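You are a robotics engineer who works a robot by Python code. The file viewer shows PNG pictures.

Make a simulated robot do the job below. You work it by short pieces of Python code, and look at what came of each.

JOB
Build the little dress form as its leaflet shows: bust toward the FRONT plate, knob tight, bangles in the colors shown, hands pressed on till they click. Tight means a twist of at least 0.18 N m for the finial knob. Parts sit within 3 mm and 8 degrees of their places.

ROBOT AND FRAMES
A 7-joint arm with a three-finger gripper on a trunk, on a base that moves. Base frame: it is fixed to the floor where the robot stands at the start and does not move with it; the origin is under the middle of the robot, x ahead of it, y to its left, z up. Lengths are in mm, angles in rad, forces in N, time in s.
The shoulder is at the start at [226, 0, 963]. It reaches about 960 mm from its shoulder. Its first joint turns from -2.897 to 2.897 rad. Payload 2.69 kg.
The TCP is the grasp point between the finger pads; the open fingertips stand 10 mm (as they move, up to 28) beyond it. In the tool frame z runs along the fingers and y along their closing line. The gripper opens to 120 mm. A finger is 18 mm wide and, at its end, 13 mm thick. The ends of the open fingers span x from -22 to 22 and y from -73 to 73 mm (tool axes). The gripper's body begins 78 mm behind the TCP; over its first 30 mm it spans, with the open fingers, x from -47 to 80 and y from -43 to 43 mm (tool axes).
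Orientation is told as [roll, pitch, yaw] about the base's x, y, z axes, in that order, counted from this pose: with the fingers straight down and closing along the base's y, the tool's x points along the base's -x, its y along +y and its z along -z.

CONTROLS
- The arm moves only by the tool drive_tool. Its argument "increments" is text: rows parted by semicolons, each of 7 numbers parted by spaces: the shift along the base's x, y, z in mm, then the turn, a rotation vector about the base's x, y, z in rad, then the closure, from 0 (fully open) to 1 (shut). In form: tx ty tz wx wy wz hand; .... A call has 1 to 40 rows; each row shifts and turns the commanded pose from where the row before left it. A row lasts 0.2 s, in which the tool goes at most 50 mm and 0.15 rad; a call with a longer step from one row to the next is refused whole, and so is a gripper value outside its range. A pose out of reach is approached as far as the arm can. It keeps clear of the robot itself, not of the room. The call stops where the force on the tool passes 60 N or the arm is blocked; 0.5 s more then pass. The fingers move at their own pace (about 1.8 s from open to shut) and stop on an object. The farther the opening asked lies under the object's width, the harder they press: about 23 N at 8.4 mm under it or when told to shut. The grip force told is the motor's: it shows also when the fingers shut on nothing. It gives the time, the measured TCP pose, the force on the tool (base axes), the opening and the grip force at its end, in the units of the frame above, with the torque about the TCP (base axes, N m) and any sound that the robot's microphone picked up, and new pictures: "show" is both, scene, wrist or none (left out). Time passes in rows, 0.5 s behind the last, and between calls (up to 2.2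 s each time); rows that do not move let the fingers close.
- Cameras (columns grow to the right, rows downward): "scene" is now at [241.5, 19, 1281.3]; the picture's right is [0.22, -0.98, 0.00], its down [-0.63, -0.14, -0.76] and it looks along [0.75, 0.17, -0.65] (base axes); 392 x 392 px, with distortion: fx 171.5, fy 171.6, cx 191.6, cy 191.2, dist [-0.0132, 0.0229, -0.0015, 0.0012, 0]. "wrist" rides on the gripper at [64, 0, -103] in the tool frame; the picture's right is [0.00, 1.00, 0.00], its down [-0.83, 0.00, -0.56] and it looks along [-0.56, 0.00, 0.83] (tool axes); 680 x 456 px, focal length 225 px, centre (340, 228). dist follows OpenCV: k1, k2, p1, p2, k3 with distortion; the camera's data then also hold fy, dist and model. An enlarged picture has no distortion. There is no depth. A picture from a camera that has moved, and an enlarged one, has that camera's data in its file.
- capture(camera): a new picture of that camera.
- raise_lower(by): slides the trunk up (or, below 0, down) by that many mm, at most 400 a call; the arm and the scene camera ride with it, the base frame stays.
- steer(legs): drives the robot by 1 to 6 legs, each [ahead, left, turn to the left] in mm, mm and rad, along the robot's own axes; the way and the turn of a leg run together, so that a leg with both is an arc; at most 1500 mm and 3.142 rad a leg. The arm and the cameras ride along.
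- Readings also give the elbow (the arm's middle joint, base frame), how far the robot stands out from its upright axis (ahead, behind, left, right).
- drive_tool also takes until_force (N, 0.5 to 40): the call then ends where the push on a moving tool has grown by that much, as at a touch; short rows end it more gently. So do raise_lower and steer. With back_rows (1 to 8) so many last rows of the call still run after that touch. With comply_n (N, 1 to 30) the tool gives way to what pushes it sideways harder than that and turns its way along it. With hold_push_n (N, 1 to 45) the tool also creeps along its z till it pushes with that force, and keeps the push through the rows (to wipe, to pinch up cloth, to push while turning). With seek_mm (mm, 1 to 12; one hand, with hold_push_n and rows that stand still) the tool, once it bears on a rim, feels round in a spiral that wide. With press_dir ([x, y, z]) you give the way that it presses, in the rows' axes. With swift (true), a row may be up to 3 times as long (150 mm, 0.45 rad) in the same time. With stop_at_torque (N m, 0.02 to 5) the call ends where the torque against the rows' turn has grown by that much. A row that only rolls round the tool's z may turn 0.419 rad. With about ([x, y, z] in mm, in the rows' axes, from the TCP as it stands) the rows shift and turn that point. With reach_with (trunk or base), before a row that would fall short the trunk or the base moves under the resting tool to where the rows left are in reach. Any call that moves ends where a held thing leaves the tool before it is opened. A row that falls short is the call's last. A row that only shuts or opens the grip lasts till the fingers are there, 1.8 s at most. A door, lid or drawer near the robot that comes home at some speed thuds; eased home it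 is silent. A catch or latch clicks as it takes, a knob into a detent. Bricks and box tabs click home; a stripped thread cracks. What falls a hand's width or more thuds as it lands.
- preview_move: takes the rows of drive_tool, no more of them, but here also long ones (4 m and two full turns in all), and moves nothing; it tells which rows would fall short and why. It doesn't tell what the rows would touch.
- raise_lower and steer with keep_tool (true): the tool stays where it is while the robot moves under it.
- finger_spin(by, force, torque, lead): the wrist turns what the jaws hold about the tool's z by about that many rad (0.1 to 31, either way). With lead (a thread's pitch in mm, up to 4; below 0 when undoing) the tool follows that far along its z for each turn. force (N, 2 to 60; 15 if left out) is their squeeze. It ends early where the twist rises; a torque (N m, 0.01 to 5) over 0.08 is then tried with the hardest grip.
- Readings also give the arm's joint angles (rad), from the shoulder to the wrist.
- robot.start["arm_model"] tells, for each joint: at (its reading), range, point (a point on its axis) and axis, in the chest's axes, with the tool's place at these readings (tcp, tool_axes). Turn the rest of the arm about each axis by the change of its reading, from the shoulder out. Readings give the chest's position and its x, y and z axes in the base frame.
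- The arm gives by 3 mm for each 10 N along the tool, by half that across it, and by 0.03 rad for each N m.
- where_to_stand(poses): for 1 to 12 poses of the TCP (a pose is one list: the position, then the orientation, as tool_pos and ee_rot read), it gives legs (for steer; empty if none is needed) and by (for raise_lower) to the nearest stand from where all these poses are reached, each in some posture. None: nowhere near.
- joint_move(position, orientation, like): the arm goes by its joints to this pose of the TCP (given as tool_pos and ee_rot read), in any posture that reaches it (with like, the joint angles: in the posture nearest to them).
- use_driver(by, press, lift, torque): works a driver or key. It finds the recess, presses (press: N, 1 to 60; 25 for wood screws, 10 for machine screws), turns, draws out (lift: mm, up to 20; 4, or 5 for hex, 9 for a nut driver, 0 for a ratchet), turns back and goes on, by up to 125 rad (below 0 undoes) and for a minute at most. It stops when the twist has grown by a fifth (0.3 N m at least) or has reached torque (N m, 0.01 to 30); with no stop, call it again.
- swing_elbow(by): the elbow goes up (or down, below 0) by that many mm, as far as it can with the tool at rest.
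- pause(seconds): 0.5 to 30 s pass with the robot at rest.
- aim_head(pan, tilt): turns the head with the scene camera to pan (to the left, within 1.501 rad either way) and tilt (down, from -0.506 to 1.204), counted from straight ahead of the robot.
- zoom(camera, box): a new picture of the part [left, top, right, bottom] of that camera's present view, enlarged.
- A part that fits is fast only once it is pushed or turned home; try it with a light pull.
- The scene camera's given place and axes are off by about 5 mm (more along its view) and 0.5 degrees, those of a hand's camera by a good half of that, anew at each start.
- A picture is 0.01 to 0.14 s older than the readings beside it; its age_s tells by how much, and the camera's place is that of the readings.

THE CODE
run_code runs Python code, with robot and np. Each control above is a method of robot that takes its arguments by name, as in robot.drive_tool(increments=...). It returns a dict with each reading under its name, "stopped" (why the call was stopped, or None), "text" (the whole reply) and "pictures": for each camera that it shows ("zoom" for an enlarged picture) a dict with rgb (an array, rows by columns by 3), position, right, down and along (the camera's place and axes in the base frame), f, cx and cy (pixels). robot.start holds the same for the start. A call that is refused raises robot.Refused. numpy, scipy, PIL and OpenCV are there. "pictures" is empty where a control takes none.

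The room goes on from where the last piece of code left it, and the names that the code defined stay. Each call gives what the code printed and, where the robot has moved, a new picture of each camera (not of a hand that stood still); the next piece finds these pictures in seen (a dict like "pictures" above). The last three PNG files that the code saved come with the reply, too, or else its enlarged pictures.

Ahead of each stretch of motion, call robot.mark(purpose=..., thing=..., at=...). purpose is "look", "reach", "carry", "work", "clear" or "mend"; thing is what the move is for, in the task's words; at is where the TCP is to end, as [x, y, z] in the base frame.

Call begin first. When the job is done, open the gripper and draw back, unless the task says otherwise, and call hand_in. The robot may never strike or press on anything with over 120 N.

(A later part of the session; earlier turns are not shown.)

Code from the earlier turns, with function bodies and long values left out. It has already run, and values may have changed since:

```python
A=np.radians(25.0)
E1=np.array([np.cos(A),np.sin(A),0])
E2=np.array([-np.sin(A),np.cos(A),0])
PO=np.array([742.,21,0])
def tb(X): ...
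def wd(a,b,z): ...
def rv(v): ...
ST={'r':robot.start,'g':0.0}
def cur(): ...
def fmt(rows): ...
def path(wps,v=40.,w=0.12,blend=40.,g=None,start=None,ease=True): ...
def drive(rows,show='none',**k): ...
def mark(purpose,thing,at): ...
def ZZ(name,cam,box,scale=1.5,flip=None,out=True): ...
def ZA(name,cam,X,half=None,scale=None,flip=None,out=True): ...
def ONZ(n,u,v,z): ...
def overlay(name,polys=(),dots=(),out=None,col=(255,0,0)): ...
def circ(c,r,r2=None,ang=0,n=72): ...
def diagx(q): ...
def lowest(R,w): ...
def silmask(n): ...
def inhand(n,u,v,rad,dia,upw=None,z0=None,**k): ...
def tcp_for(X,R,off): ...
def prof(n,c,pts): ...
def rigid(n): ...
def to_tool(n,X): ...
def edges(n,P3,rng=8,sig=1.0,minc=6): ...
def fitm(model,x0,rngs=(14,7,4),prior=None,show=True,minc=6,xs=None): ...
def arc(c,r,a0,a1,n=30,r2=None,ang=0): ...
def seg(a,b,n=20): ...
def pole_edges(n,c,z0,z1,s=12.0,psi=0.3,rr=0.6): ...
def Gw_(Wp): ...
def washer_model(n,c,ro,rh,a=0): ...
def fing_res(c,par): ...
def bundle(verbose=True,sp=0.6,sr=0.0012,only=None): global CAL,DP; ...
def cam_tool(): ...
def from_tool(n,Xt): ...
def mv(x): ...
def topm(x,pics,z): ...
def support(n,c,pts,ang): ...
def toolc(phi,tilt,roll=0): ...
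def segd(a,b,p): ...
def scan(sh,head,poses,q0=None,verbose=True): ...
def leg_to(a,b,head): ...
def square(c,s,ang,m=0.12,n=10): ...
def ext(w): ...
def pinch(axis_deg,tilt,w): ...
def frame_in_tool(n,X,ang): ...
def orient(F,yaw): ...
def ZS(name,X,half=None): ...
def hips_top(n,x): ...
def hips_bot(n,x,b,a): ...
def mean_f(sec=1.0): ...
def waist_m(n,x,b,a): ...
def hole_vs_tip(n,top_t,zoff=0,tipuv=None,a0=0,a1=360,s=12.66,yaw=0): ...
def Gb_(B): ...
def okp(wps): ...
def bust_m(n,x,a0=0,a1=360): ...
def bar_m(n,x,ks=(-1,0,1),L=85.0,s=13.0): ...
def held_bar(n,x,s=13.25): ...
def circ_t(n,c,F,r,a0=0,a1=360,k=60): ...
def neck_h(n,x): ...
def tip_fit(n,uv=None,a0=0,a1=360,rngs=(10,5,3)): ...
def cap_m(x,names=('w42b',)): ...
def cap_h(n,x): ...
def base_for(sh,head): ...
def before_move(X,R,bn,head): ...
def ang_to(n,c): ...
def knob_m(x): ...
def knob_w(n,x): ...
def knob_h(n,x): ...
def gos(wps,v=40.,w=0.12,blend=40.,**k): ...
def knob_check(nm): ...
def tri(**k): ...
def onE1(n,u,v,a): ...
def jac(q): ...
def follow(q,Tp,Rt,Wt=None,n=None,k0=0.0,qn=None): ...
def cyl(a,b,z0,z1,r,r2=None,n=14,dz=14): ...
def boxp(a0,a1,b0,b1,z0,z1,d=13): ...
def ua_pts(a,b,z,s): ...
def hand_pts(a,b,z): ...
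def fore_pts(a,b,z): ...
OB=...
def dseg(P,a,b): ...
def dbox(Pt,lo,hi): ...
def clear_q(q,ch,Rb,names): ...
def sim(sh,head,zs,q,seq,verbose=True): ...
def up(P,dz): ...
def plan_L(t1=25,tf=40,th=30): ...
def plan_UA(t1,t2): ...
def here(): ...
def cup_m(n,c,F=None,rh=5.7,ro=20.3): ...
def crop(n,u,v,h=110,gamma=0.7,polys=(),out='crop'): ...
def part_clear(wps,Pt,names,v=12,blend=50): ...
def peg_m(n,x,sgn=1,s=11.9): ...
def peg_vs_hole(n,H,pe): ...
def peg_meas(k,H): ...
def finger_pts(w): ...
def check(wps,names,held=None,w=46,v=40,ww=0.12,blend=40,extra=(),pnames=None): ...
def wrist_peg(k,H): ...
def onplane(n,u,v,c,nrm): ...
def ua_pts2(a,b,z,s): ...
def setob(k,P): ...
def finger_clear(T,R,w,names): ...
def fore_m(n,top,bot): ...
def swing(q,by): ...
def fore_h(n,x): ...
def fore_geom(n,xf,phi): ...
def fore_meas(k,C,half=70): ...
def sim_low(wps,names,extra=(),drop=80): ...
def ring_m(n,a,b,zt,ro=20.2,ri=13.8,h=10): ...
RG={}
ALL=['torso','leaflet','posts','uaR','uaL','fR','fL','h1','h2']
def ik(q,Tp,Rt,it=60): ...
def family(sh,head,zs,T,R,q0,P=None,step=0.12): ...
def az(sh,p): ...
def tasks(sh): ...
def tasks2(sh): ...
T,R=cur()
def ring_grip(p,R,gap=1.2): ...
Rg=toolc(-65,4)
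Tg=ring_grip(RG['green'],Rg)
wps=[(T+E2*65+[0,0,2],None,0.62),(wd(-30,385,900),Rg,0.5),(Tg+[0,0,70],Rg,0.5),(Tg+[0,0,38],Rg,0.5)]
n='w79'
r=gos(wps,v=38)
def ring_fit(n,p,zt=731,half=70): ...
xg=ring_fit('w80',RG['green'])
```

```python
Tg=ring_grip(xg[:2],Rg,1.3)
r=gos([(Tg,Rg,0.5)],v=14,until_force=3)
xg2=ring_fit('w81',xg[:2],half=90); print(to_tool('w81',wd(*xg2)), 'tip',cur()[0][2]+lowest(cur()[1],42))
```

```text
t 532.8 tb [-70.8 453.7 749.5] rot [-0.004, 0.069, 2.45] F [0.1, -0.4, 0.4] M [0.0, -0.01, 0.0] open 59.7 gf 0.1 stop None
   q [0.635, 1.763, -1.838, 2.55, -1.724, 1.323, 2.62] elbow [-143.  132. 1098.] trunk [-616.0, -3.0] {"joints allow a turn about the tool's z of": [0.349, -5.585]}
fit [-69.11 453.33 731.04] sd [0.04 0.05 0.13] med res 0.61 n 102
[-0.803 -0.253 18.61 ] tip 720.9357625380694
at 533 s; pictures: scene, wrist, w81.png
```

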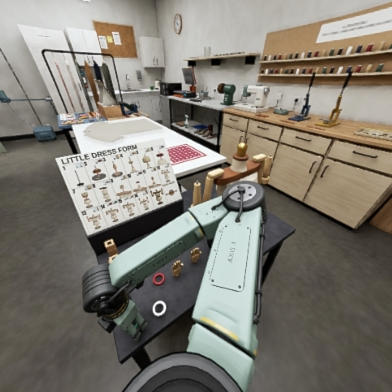

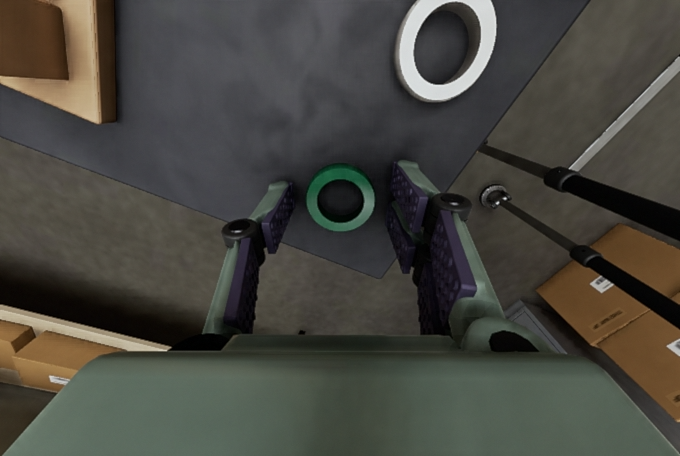

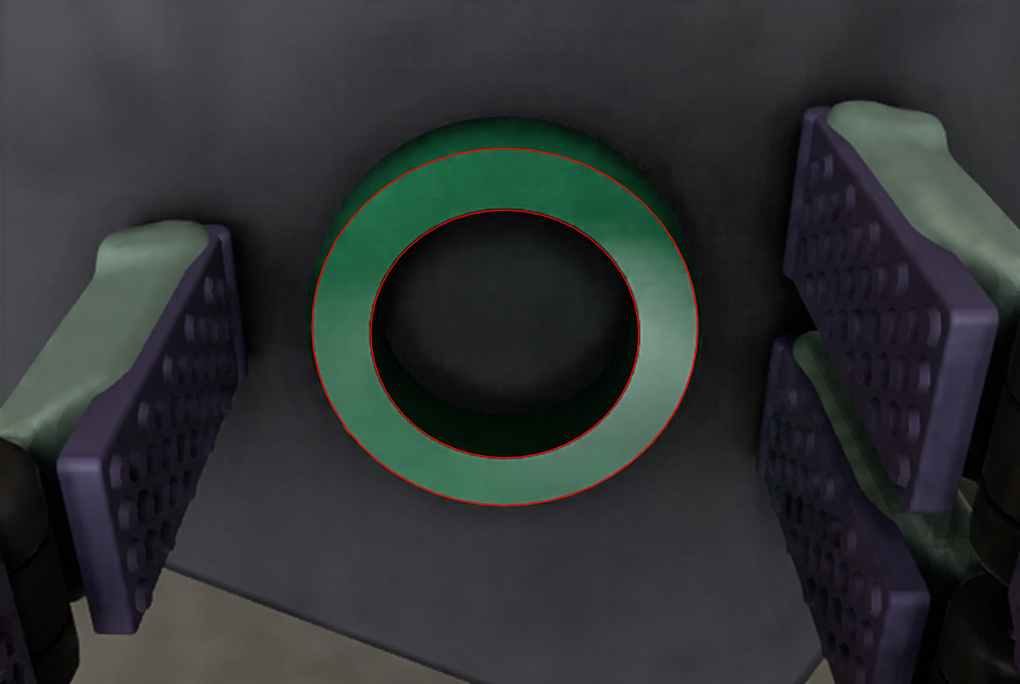

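```python
r=drive([[0,0,0,0,0,0,0.73]])
xg3=ring_fit('w82',xg2[:2],half=90)
RT,RF=frame_in_tool('w82',wd(*xg3),-65); print(RT,RF)
```

```text
t 533.6 tb [-70.3 452.4 748.7] rot [-0.004, 0.069, 2.45] F [-0.2, -1.5, 3.5] M [-0.01, 0.05, -0.01] open 42.5 gf 20.4 stop None
   q [0.635, 1.765, -1.834, 2.55, -1.719, 1.323, 2.62] elbow [-147.  130. 1097.] trunk [-616.0, -3.0] {'mean force': [-0.56, -0.54, 2.11], "joints allow a turn about the tool's z of": [0.349, -5.585]}
fit [-69.93 452.85 730.23] sd [0.04 0.06 0.13] med res 0.84 n 102
[-0.683  0.244 19.324] [[ 0.998  0.009  0.067]
 [ 0.009 -1.    -0.001]
 [ 0.067  0.002 -0.998]]
at 534 s; pictures: scene, wrist, w82.png
```

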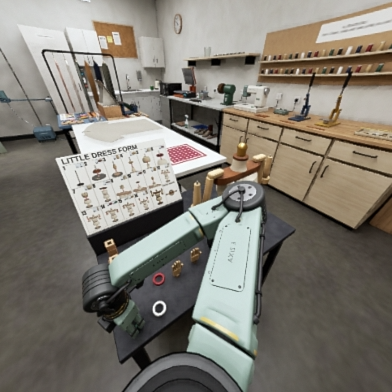

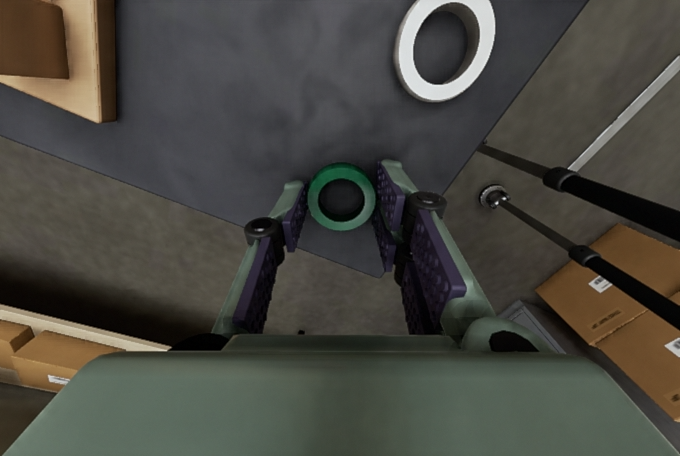

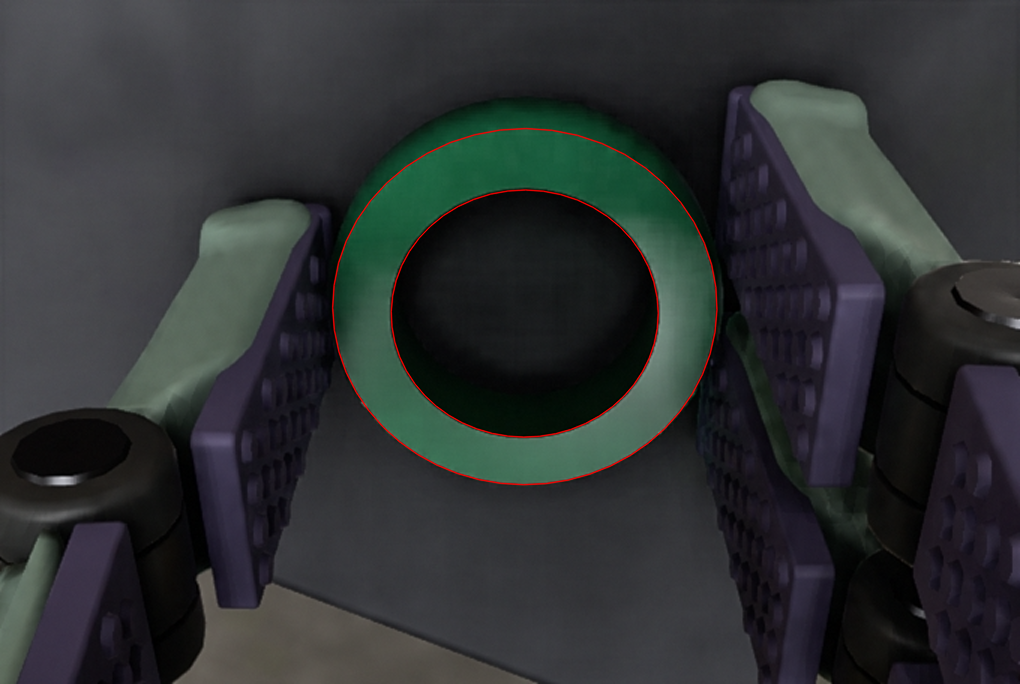

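```python
def ring_h(n,x):
    F=rv([x[3],x[4],0])@RF; c=RT+x[:3]
    return [(n,circ_t(n,c,F,14.3,k=50)),(n,circ_t(n,c,F,20.55,k=50))]
def ring_pts(): return np.array([RT-RF[:,2]*h+r*(np.cos(a)*RF[:,0]+np.sin(a)*RF[:,1]) for h in (0,10.5) for r in (14.3,21.5) for a in np.arange(0,6.28,0.5)])
Rp=orient(RF,-90); FL=np.array([0.6,165.3])
Th=wd(*FL,1121)-Rp@RT; print(tb(Th))
T,R=cur()
wps=[(T+[0,0,70]+E1*8,None),(wd(-22,270,1110),Rp),(Th+[0,0,16]+E2*8,Rp),(Th,Rp)]
check(wps,ALL,held=ring_pts(),w=42,v=38,extra=[(Th-[0,0,103],Rp)])
```

```text
[   0.815  165.913 1140.326]
  path      err    0 arm   64 upper/torso   hand    7 body/fL       [ 1.2   1.91 -1.18  1.87 -1.18  1.84  1.91] elbow [-334.   89. 1170.]
  fingers [102, 101, 99, 98, 97, 95, 94, 92, 92, 93, 93, 92, 91, 91, 93, 97, 101, 105, 111, 118, 125, 134, 142, 145, 139, 132, 126, 120, 115, 110, 106, 103, 98, 92, 85, 77, 69, 60, 50, 41, 34, 29, 26, 24, 26, 24, 20, 19]
  held [120, 119, 118, 117, 115, 114, 113, 111, 110, 109, 108, 107, 105, 105, 106, 108, 112, 116, 122, 128, 135, 142, 150, 145, 137, 131, 125, 118, 112, 106, 101, 98, 93, 87, 79, 71, 62, 53, 43, 33, 23, 18, 12, 12, 16, 14, 12, 11]
  every row is in reach
at 534 s; pictures: scene, wrist
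```

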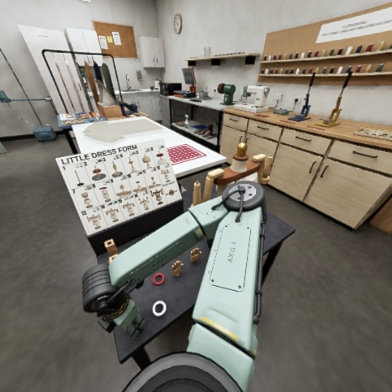

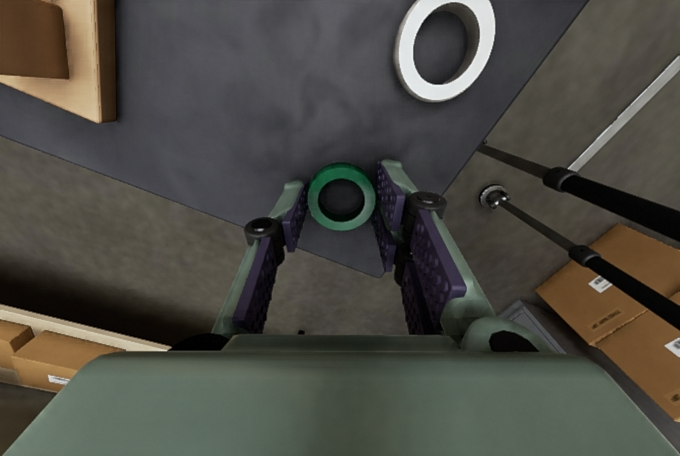

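```python
wps=[(T+[0,0,70]+E1*8,None),(wd(-18,250,1138),Rp),(Th+[0,0,18]+E2*8,Rp),(Th,Rp)]
check(wps,ALL,held=ring_pts(),w=42,v=38)
mark('carry','green bangle',Th-[0,0,103])
r=gos(wps,v=38)
def ring_meas(k,top,half=80):
    n='w%s'%k; ZA(n,'wrist',from_tool_now(RT),half,flip=False,out=False)
    xh=fitm(lambda x:ring_h(n,x),[0,0,0,0,0],rngs=(12,6,3),xs=[1,1,1,.02,.02],minc=3,prior=lambda x:[x[3]/0.05,x[4]/0.05],show=False)
    overlay(n,[P for _,P in ring_h(n,xh)]+[circ(wd(*top),8.45)]); 
    F=rv([xh[3],xh[4],0])@RF; c=tb(from_tool(n,RT+xh[:3]-F[:,2]*5)); print('ring centre',c.round(1)); 
    ZS('s%s'%k,wd(*c),33); return n,c
def from_tool_now(X): T,R=cur(); return T+R@X
n,c=ring_meas(83,[*FL,1094])
```

```text
path      err    0 arm   64 upper/torso   hand   76 cam/fL        [ 1.15  2.06 -1.08  1.64 -1.08  1.98  1.83] elbow [-319.  114. 1219.]
  fingers [102, 101, 99, 98, 97, 95, 94, 92, 92, 93, 93, 92, 91, 91, 93, 96, 101, 105, 111, 117, 124, 132, 141, 145, 138, 132, 126, 120, 114, 108, 104, 101, 97, 91, 85, 79, 73, 66, 59, 52, 46, 40, 35, 29, 27, 27, 24, 20, 19]
  held [120, 119, 118, 117, 116, 114, 113, 111, 110, 109, 108, 107, 105, 105, 106, 108, 111, 116, 121, 128, 134, 141, 149, 145, 138, 131, 125, 118, 112, 106, 101, 97, 93, 87, 80, 74, 67, 60, 52, 44, 36, 30, 23, 17, 17, 18, 14, 12, 11]
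  every row is in reach
t 537.5 tb [  -0.2  165.9 1142.7] rot [-0.004, 0.072, 2.015] F [-0.1, 0.0, 0.4] M [-0.02, 0.03, -0.03] open 42.5 gf 20.5 stop None
   q [1.147, 2.039, -1.059, 1.646, -1.093, 2.002, 1.848] elbow [-315.  110. 1215.] trunk [-616.0, -3.0] {"joints allow a turn about the tool's z of": [0.524, -4.712]}
fit [ 0.13 -0.02 -0.27  0.01  0.01] sd [0.13 0.04 0.27 0.01 0.01] med res 0.71 n 93
ring centre [   1.1  165.4 1118.2]
at 537 s; pictures: scene, wrist, w83.png, s83.png
```

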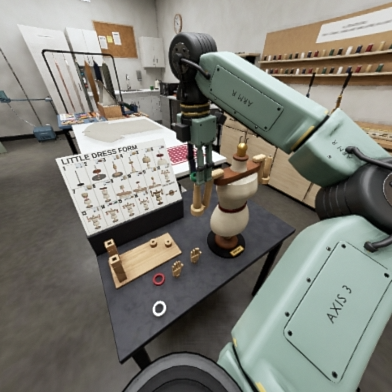

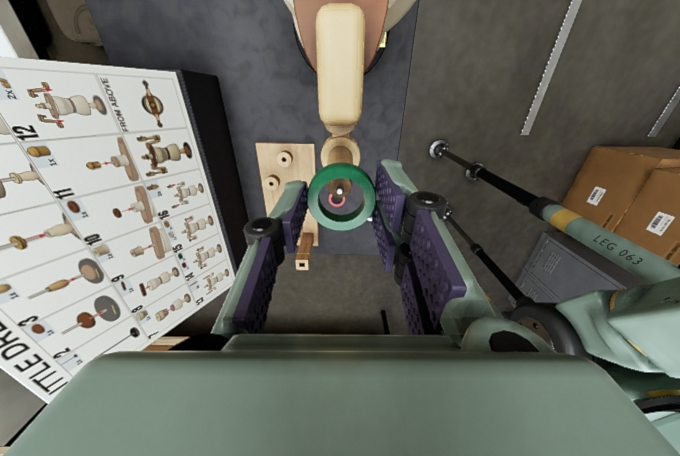

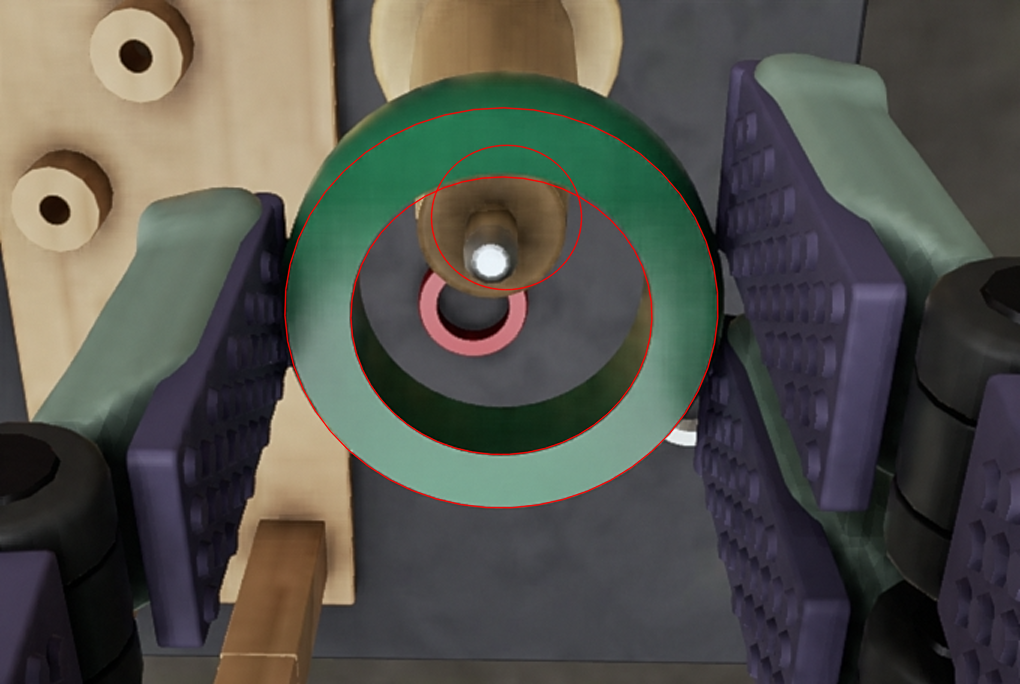

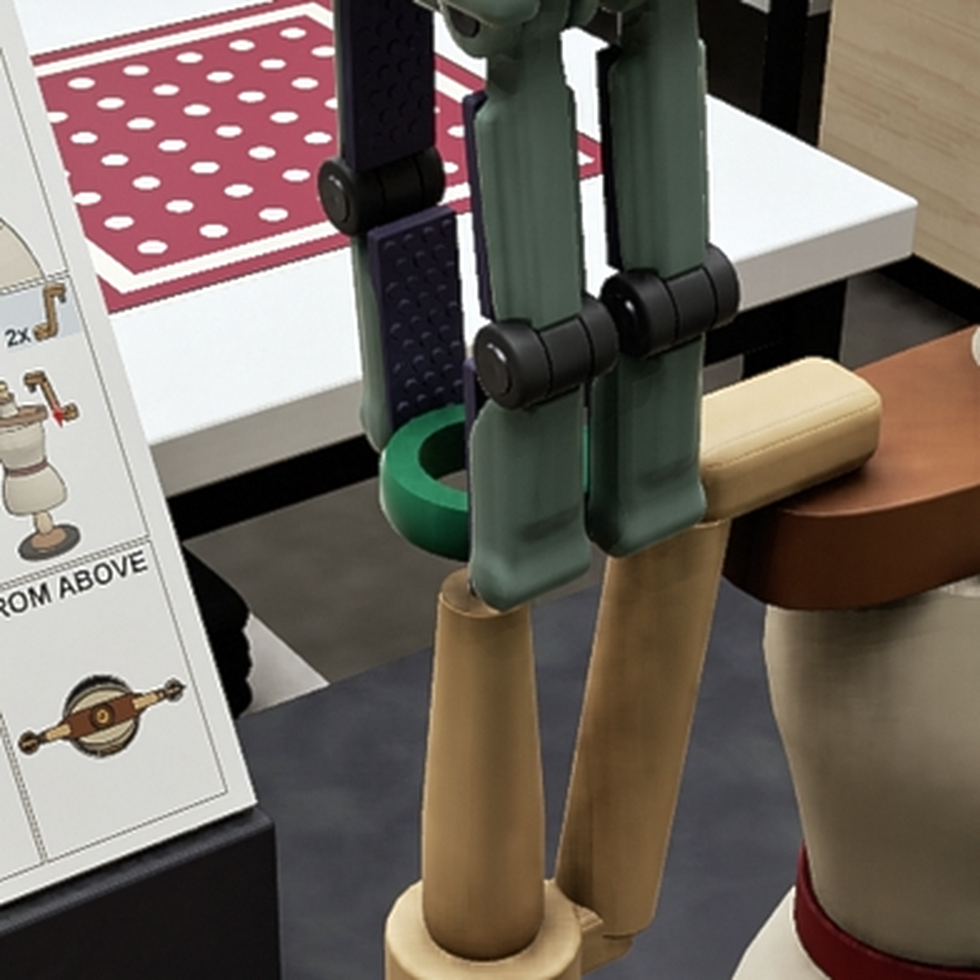

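```python
an=ang_to(n,np.array([*FL,1094]))
xt=fitm(lambda x:[(n,arc(wd(x[0],x[1],1094),8.45,an+85,an+275,30))],[2.2,166.2],rngs=(8,4,3),minc=3,show=False)
xc=fitm(lambda x:[(n,arc(wd(x[0],x[1],1006.5),20.3,an+60,an+100,12)),(n,arc(wd(x[0],x[1],1006.5),20.3,an-100,an-60,12))],[1.8,165],rngs=(8,4,3),minc=3,show=False)
T,R=cur(); d=wd(xt[0],xt[1]-0.8,0)-wd(c[0],c[1],0); print(tb(PO+d))
wps=[(T+d+[0,0,-20],None),(T+d+[0,0,-80],None)]
r=gos(wps,v=16,until_force=2.5)
n,c=ring_meas(84,[*xt,1094])
ZS('s84b',wd(1,150,1110),40)
```

```text
fit [  2.26 166.27] sd [0.03 0.04] med res 0.15 n 30
fit [  1.9 164.9] sd [0.07 0.44] med res 0.15 n 8
[1.151 0.026 0.   ]
t 541.2 tb [  -0.2  169.1 1061.8] rot [-0.004, 0.072, 2.015] F [0.0, 0.1, 0.4] M [-0.01, 0.02, 0.02] open 42.5 gf 20.8 stop None
   q [1.189, 1.936, -1.145, 1.833, -1.161, 1.876, 1.909] elbow [-329.   92. 1180.] trunk [-616.0, -3.0] {"joints allow a turn about the tool's z of": [1.047, -4.887]}
fit [ 0.01 -0.01 -0.01  0.02  0.  ] sd [0.11 0.03 0.22 0.01 0.01] med res 0.77 n 65
ring centre [   1.5  168.2 1037.6]
at 541 s; pictures: scene, wrist, w84.png, s84.png, s84b.png
```

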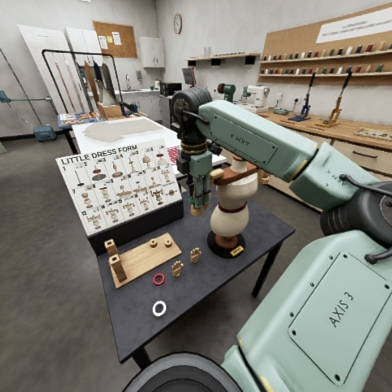

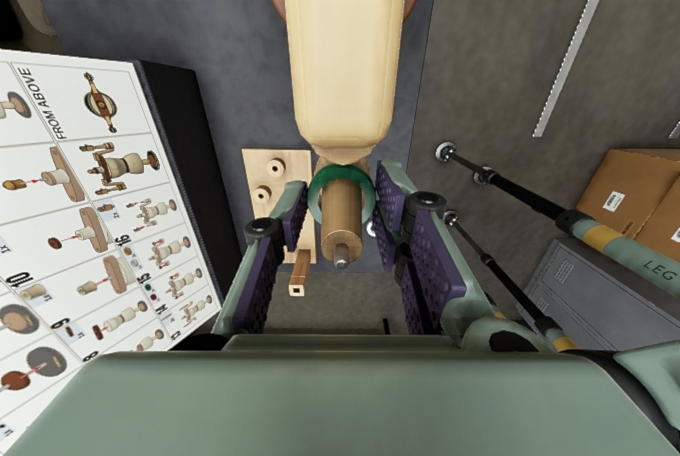

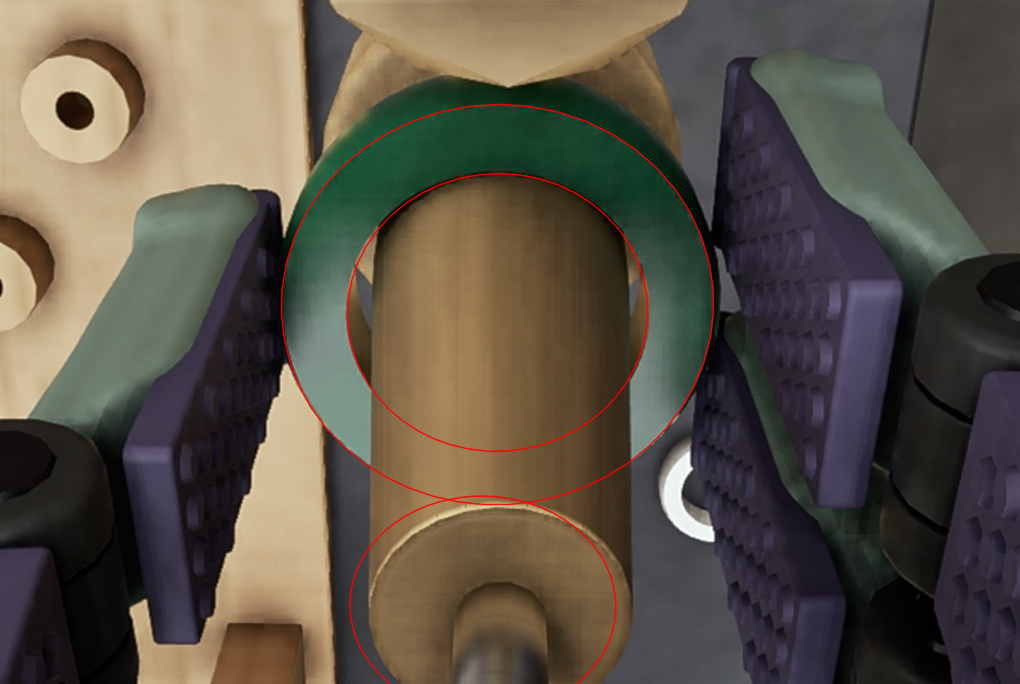

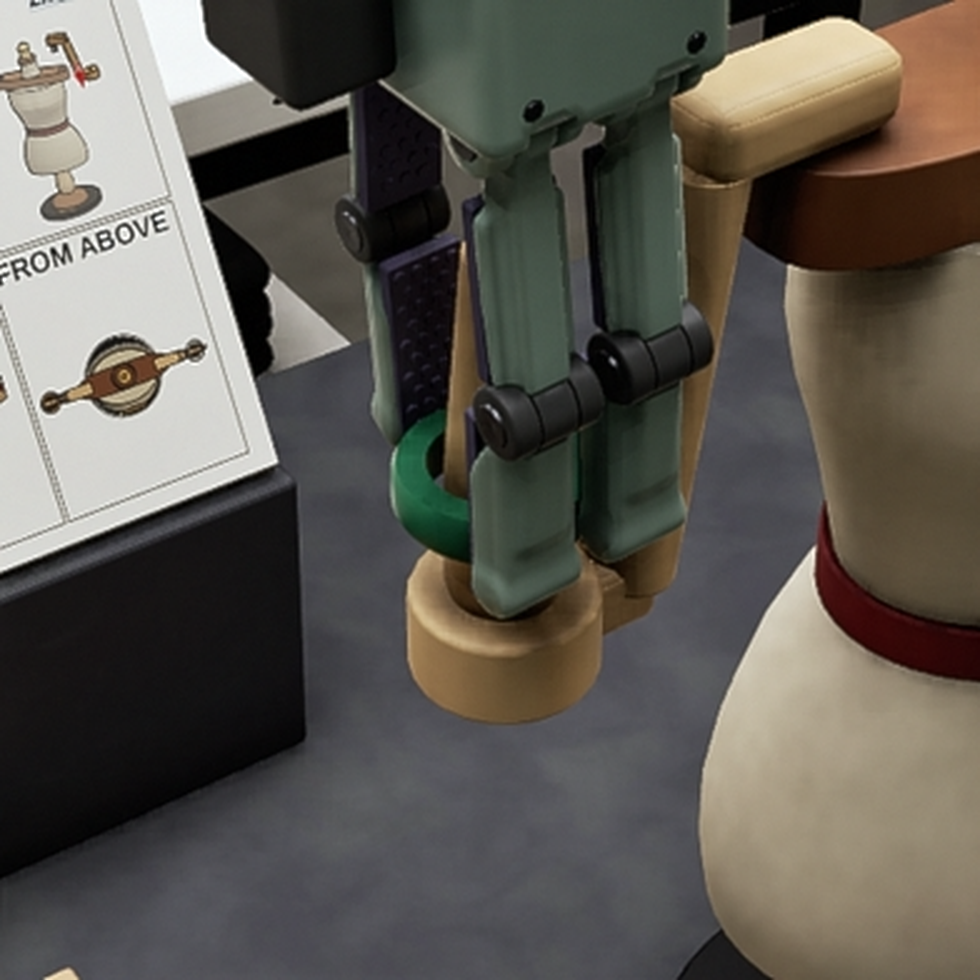

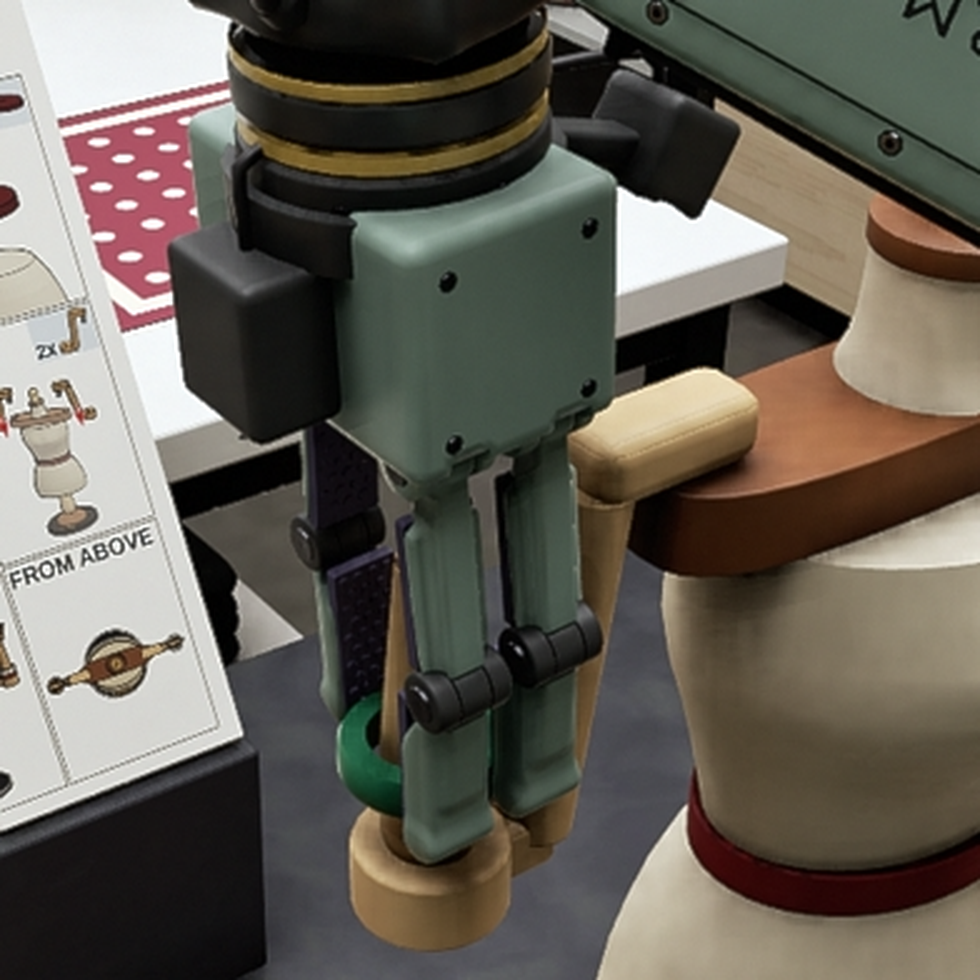

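```python
T,R=cur()
rows=[list(-1.1*E2+[0,0,-4])+[0,0,0,0.73]]*2+[[0,0,-4,0,0,0,0.73]]*3+[[0,0,-1.5,0,0,0,0.73]]*4
r=drive(rows,until_force=2.5)
n,c=ring_meas(85,[*xt,1094])
```

```text
t 543.4 tb [   0.2  166.4 1040. ] rot [-0.004, 0.072, 2.015] F [-0.1, 0.2, 0.5] M [-0.02, 0.02, -0.01] open 42.5 gf 20.2 stop stopped in row 8: the force on the tool changed by as much as was asked; the commanded pose now lies on the row's line, as far along as the tool got
   q [1.201, 1.909, -1.175, 1.869, -1.189, 1.845, 1.913] elbow [-333.   88. 1169.] trunk [-615.0, -2.0] {"joints allow a turn about the tool's z of": [1.047, -4.887], 'stopped in row 8': "the force on the tool changed by as much as was asked; the commanded pose now lies on the row's line, as far along as the tool got"}
fit [ 0.16 -0.11  0.37 -0.02 -0.06] sd [0.14 0.06 0.26 0.02 0.02] med res 1.01 n 37
ring centre [   1.   164.5 1015.1]
at 543 s; pictures: scene, wrist, w85.png, s85.png
```

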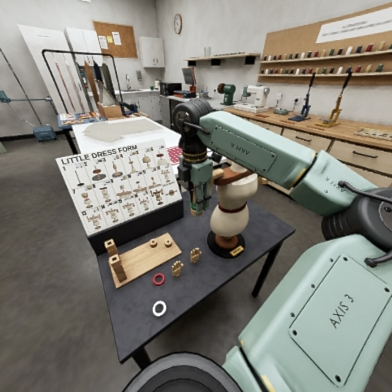

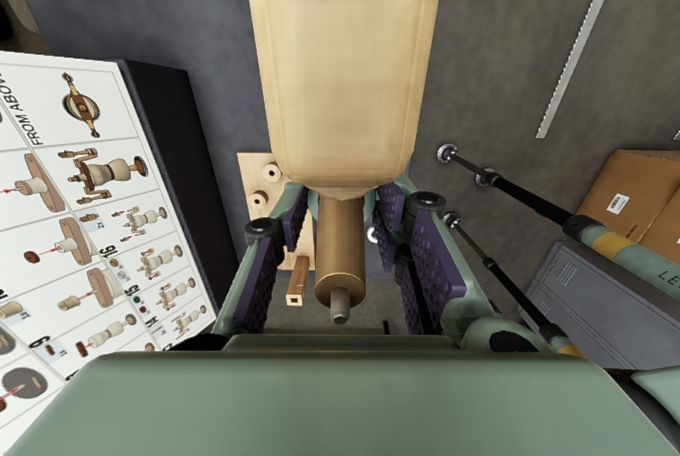

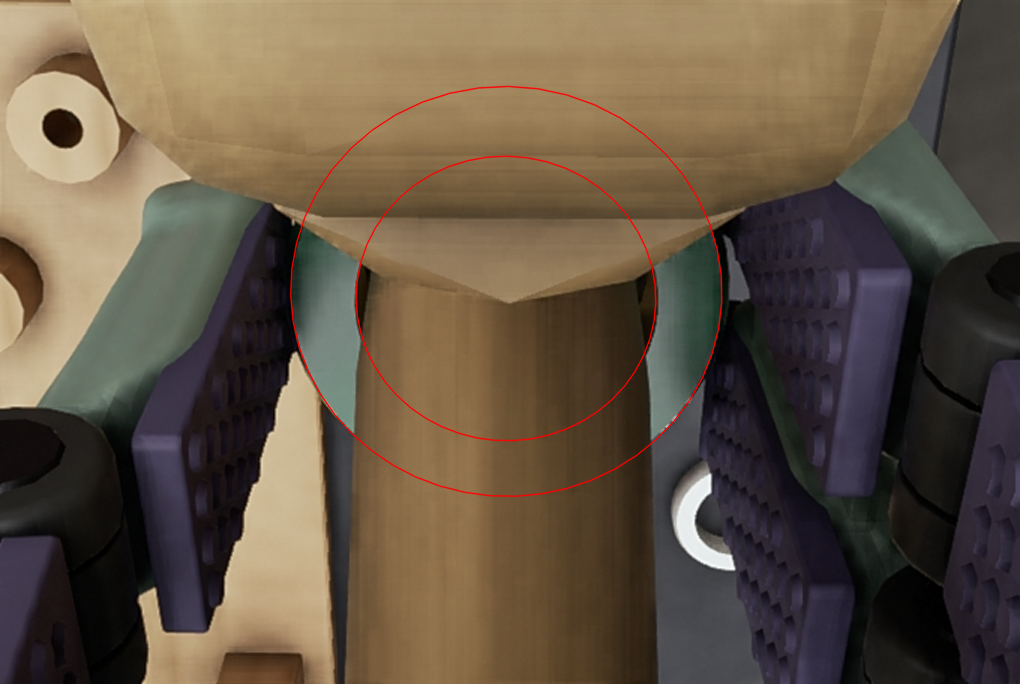

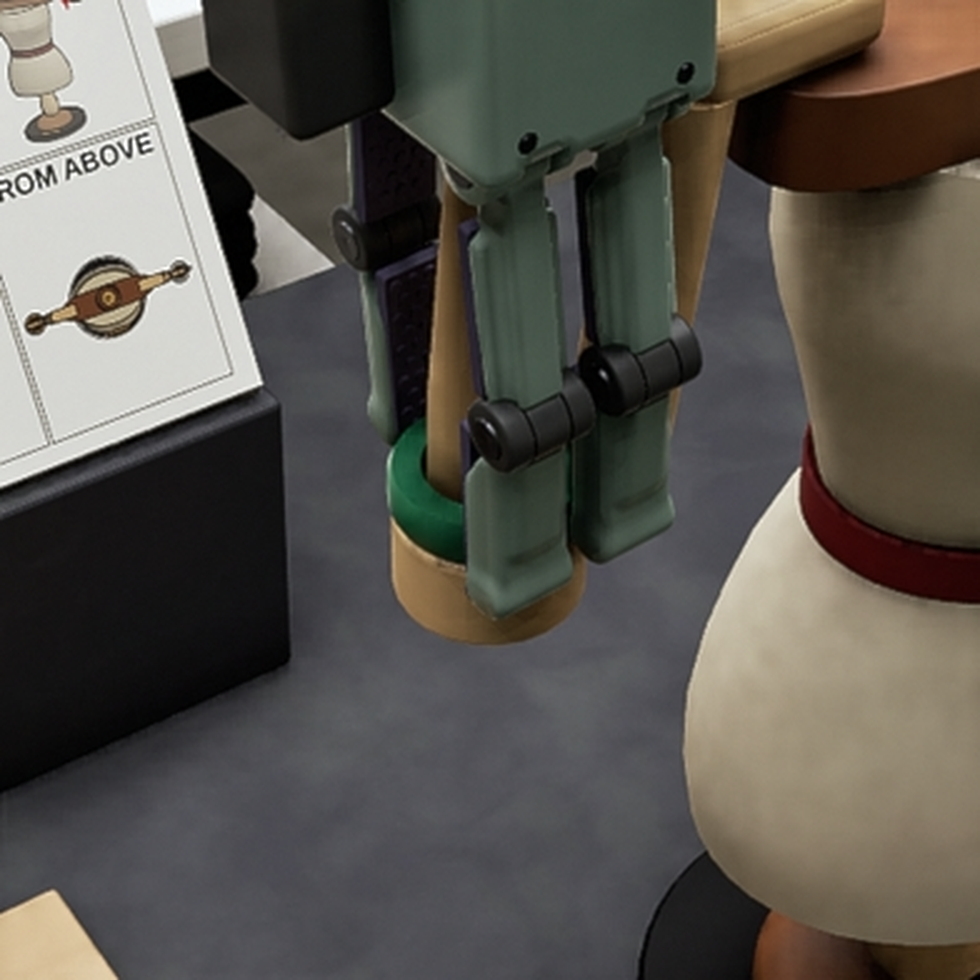

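```python
print('start base',tb(np.zeros(3)).round(0),'A',np.degrees(A),'stands out',ST['r']['stands out'])
ZZ('w85f','wrist',[0,0,680,456],1.5,False,True)
for uv in ((810,205),(830,0),(905,0),(900,225),(1010,225),(790,420),(665,225),(675,325),(575,480)):
    print(uv,tb(ONZ('w85f',*uv,0)).round(0))
P=OB['torso']
for z in range(740,1200,40): 
    m=(P[:,2]>=z)&(P[:,2]<z+40); print(z, P[m,0].min().round(0) if m.any() else None,end='; ')
print()
sh_,hd,zs,q=here(); T,R=cur()
for ph in (-90,-65,-40,0):
    Rg=toolc(ph,4); Tg=ring_grip(RG['red'],Rg); print(ph,tb(Tg).round(1))
    for by in (-40,0,60):
        qq,_=sim(sh_,hd,zs,q,[('out',[(T+E2*75+[0,0,14],R),(wd(5,335,940),Rg),(Tg+[0,0,40],Rg)],ALL)],verbose=by==0)
        sim(sh_,hd,zs,swing(qq,by) if by else qq,[('grip%d'%by,[(Tg,Rg)],ALL)])
```

```text
start base [-681.  295.    0.] A 25.0 stands out [695.0, 306.0, 306.0, 373.0]
(810, 205) [-939.  255.    0.]
(830, 0) [-775. -215.    0.]
(905, 0) [-958. -217.    0.]
(900, 225) [-1257.   312.     0.]
(1010, 225) [-1609.   307.     0.]
(790, 420) [-1257.  1152.     0.]
(665, 225) [-498.  322.    0.]
(675, 325) [-623.  685.    0.]
(575, 480) [-340. 1577.    0.]
740 -37.0; 780 -37.0; 820 -65.0; 860 -65.0; 900 -65.0; 940 -65.0; 980 -63.0; 1020 -63.0; 1060 -63.0; 1100 -22.0; 1140 -22.0; 1180 -13.0; 
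-90 [ 10.3 328.2 749.3]
  grip-40   err    0 arm   34 fore/uaL      hand   35 body/h1       [ 0.92  1.59 -1.74  2.26 -1.71  1.48  2.5 ] elbow [-232.   82. 1039.]
  out       err    0 arm   42 fore/fL       hand   16 body/fL       [ 0.92  1.76 -1.7   2.27 -1.55  1.4   2.49] elbow [-232.   88. 1102.]
  grip0     err    0 arm   34 fore/uaL      hand   35 body/h1       [ 0.89  1.71 -1.8   2.26 -1.65  1.36  2.51] elbow [-225.   87. 1081.]
  grip60    err    0 arm   41 fore/fL       hand   35 body/h1       [ 0.84  1.89 -1.9   2.26 -1.56  1.17  2.52] elbow [-212.  106. 1141.]
-65 [  9.6 328.1 749.3]
  grip-40   err    0 arm   39 fore/uaL      hand   26 body/h1       [ 0.95  1.5  -1.7   2.29 -1.77  1.55  2.05] elbow [-244.   79. 1009.]
  out       err    0 arm   44 fore/uaL      hand   16 body/fL       [ 0.95  1.68 -1.66  2.3  -1.61  1.47  2.06] elbow [-242.   81. 1072.]
  grip0     err    0 arm   38 fore/uaL      hand   26 body/h1       [ 0.93  1.63 -1.76  2.29 -1.71  1.42  2.07] elbow [-237.   81. 1051.]
  grip60    err    0 arm   40 fore/uaL      hand   26 body/h1       [ 0.89  1.8  -1.85  2.29 -1.64  1.24  2.09] elbow [-225.   92. 1111.]
-40 [  9.1 327.6 749.3]
  grip-40   err    0 arm   43 fore/uaL      hand   24 body/h1       [ 0.99  1.43 -1.67  2.3  -1.81  1.6   1.59] elbow [-256.   79.  982.]
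  out       err    0 arm   44 fore/uaL      hand   16 body/fL       [ 0.98  1.59 -1.62  2.31 -1.66  1.53  1.61] elbow [-252.   76. 1041.]
  grip0     err    0 arm   41 fore/uaL      hand   24 body/h1       [ 0.97  1.54 -1.72  2.3  -1.76  1.48  1.62] elbow [-251.   77. 1021.]
  grip60    err    0 arm   40 fore/uaL      hand   24 body/h1       [ 0.94  1.72 -1.8   2.3  -1.69  1.3   1.64] elbow [-240.   82. 1083.]
0 [  8.7 326.6 749.3]
  grip-40   err    0 arm   44 fore/uaL      hand   21 body/h1       [ 1.03  1.28 -1.61  2.3  -1.87  1.69  0.82] elbow [-273.   87.  932.]
  out       err    0 arm   41 fore/uaL      hand   16 body/fL       [ 1.02  1.45 -1.56  2.32 -1.71  1.62  0.87] elbow [-266.   75.  993.]
  grip0     err    0 arm   42 fore/uaL      hand   21 body/h1       [ 1.03  1.4  -1.66  2.3  -1.81  1.57  0.86] elbow [-270.   77.  974.]
  grip60    err    0 arm   40 fore/uaL      hand   21 body/h1       [ 1.    1.57 -1.74  2.3  -1.73  1.4   0.89] elbow [-262.   73. 1033.]
at 543 s; pictures: w85f.png
```

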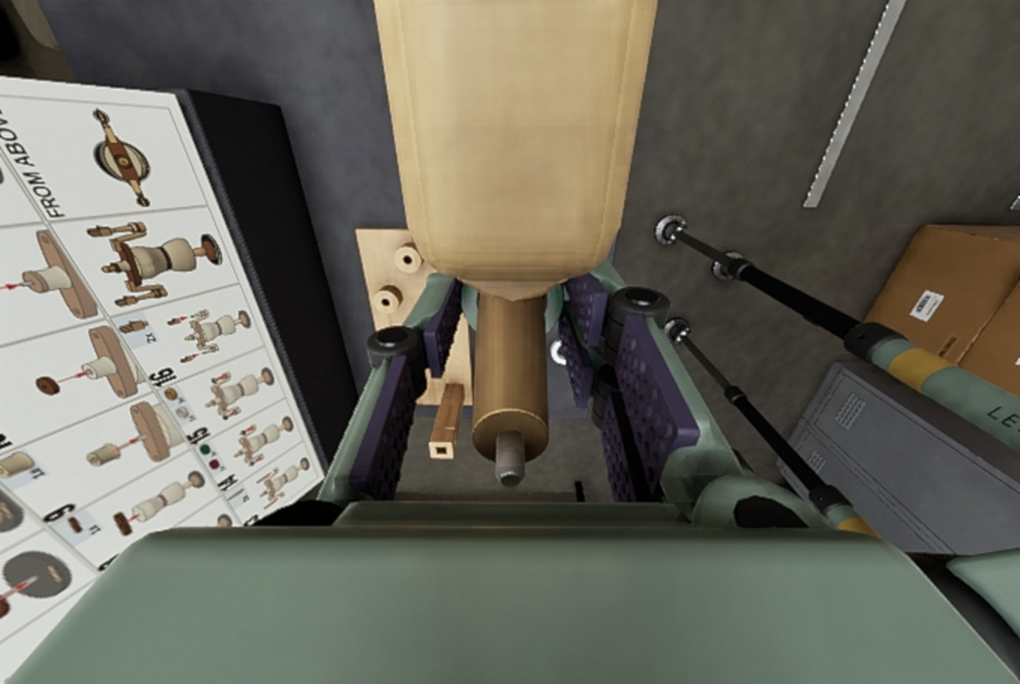

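```python
Rg=toolc(-78,4); Tg=ring_grip(RG['red'],Rg)
wps=[(T+[0,0,16]+E2*10,None,0.5),(T+E2*85+[0,0,14],None,0.5),(wd(8,335,930),Rg,0.5),(Tg+[0,0,38],Rg,0.5)]
check(wps,ALL,w=60,v=38,blend=30,extra=[(Tg,Rg)])
mark('clear','green bangle',wps[1][0])
r=drive([[0,0,0,0,0,0,0.5]]); assert r['opening']>55
mark('reach','red bangle',Tg)
r=gos(wps,v=38,blend=30)
xg=ring_fit('w86',RG['red'])
ZS('s86',wd(1,166,1040),33)
```

```text
path      err    0 arm   36 fore/uaL      hand   27 body/fL       [ 0.91  1.68 -1.78  2.27 -1.68  1.39  2.31] elbow [-230.   84. 1068.]
  fingers [13, 17, 19, 20, 24, 30, 37, 43, 50, 55, 61, 66, 72, 78, 84, 91, 97, 104, 110, 114, 103, 95, 88, 77, 66, 54, 44, 33, 25, 19, 19, 19, 18, 18, 17]
  every row is in reach
t 544.2 tb [   1.1  166.3 1040.9] rot [-0.004, 0.072, 2.015] F [-0.2, -1.1, 0.2] M [0.01, 0.02, 0.01] open 59.6 gf 0.1 stop None
   q [1.201, 1.909, -1.173, 1.868, -1.187, 1.847, 1.913] elbow [-333.   86. 1172.] trunk [-615.0, -2.0] {'mean force': [-0.43, 0.02, 0.08], "joints allow a turn about the tool's z of": [1.047, -4.887]}
t 547.2 tb [  9.7 328.6 788.1] rot [0.004, 0.066, 2.209] F [0.8, 0.4, 0.9] M [0.0, -0.02, 0.0] open 59.6 gf 0.1 stop None
   q [0.925, 1.728, -1.693, 2.283, -1.578, 1.424, 2.295] elbow [-233.   85. 1091.] trunk [-615.0, -2.0] {"joints allow a turn about the tool's z of": [0.698, -5.236]}
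fit [  9.18 325.95 731.74] sd [0.03 0.05 0.14] med res 0.63 n 102
at 547 s; pictures: scene, wrist, w86.png, s86.png
```

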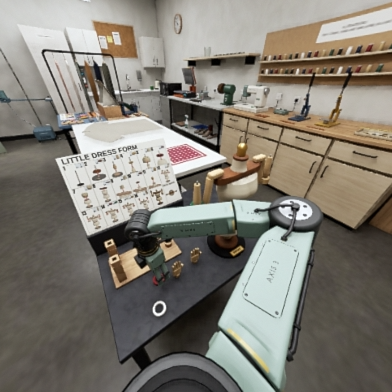

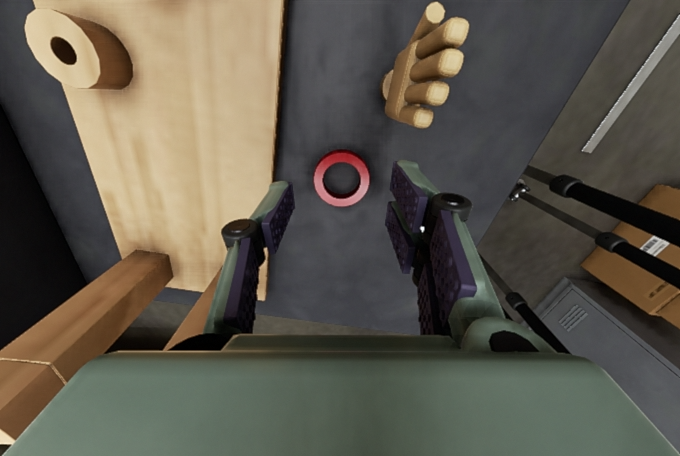

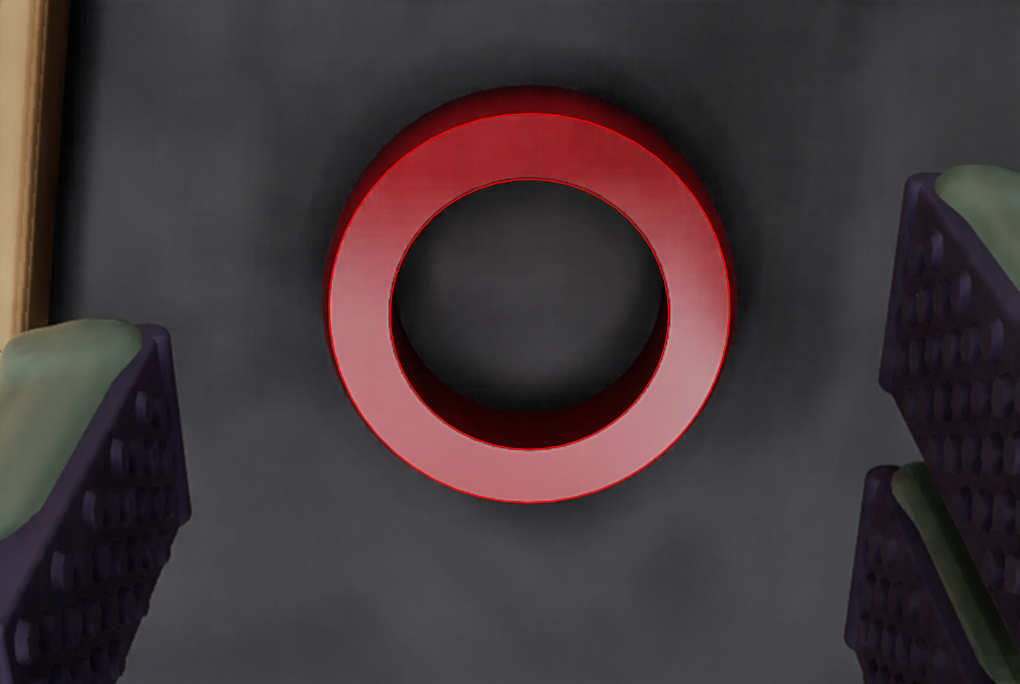

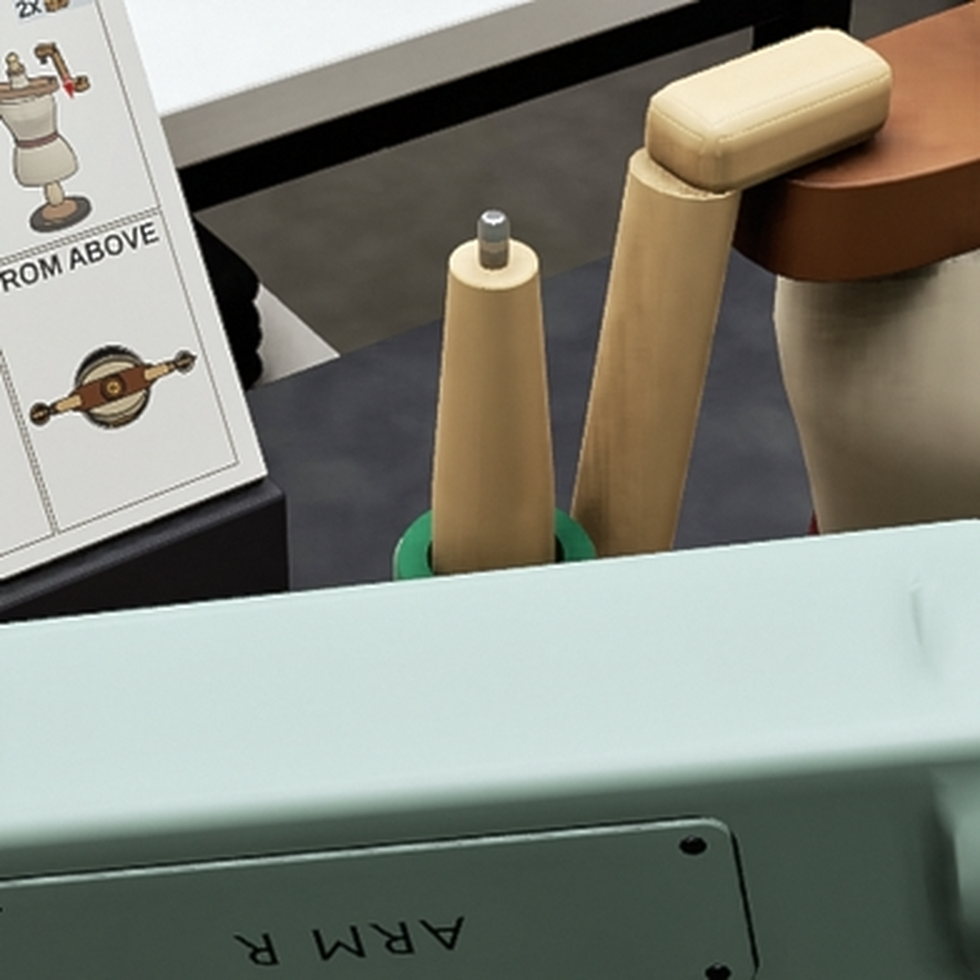

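```python
ZA('w86h','wrist',wd(-9,257,770),90,flip=False,out=True)
Tg=ring_grip(xg[:2],Rg,1.8)
r=gos([(Tg+[0,0,20],Rg,0.55),(Tg,Rg,0.55)],v=14,until_force=3)
xg2=ring_fit('w87',xg[:2],half=90); print(to_tool('w87',wd(*xg2)), 'tip',cur()[0][2]+lowest(cur()[1],42))
```

```text
t 549.1 tb [  8.7 327.4 749.6] rot [-0.003, 0.072, 2.221] F [-0.5, -0.1, -0.2] M [-0.06, 0.05, 0.04] open 54.5 gf 0.6 stop None
   q [0.913, 1.684, -1.789, 2.279, -1.681, 1.379, 2.302] elbow [-229.   81. 1072.] trunk [-615.0, -2.0] {"joints allow a turn about the tool's z of": [0.698, -5.236]}
fit [ 10.14 326.2  731.04] sd [0.03 0.06 0.12] med res 0.61 n 102
[-1.932 -0.414 18.716] tip 721.0064812191441
at 549 s; pictures: scene, wrist, w86h.png, w87.png
```

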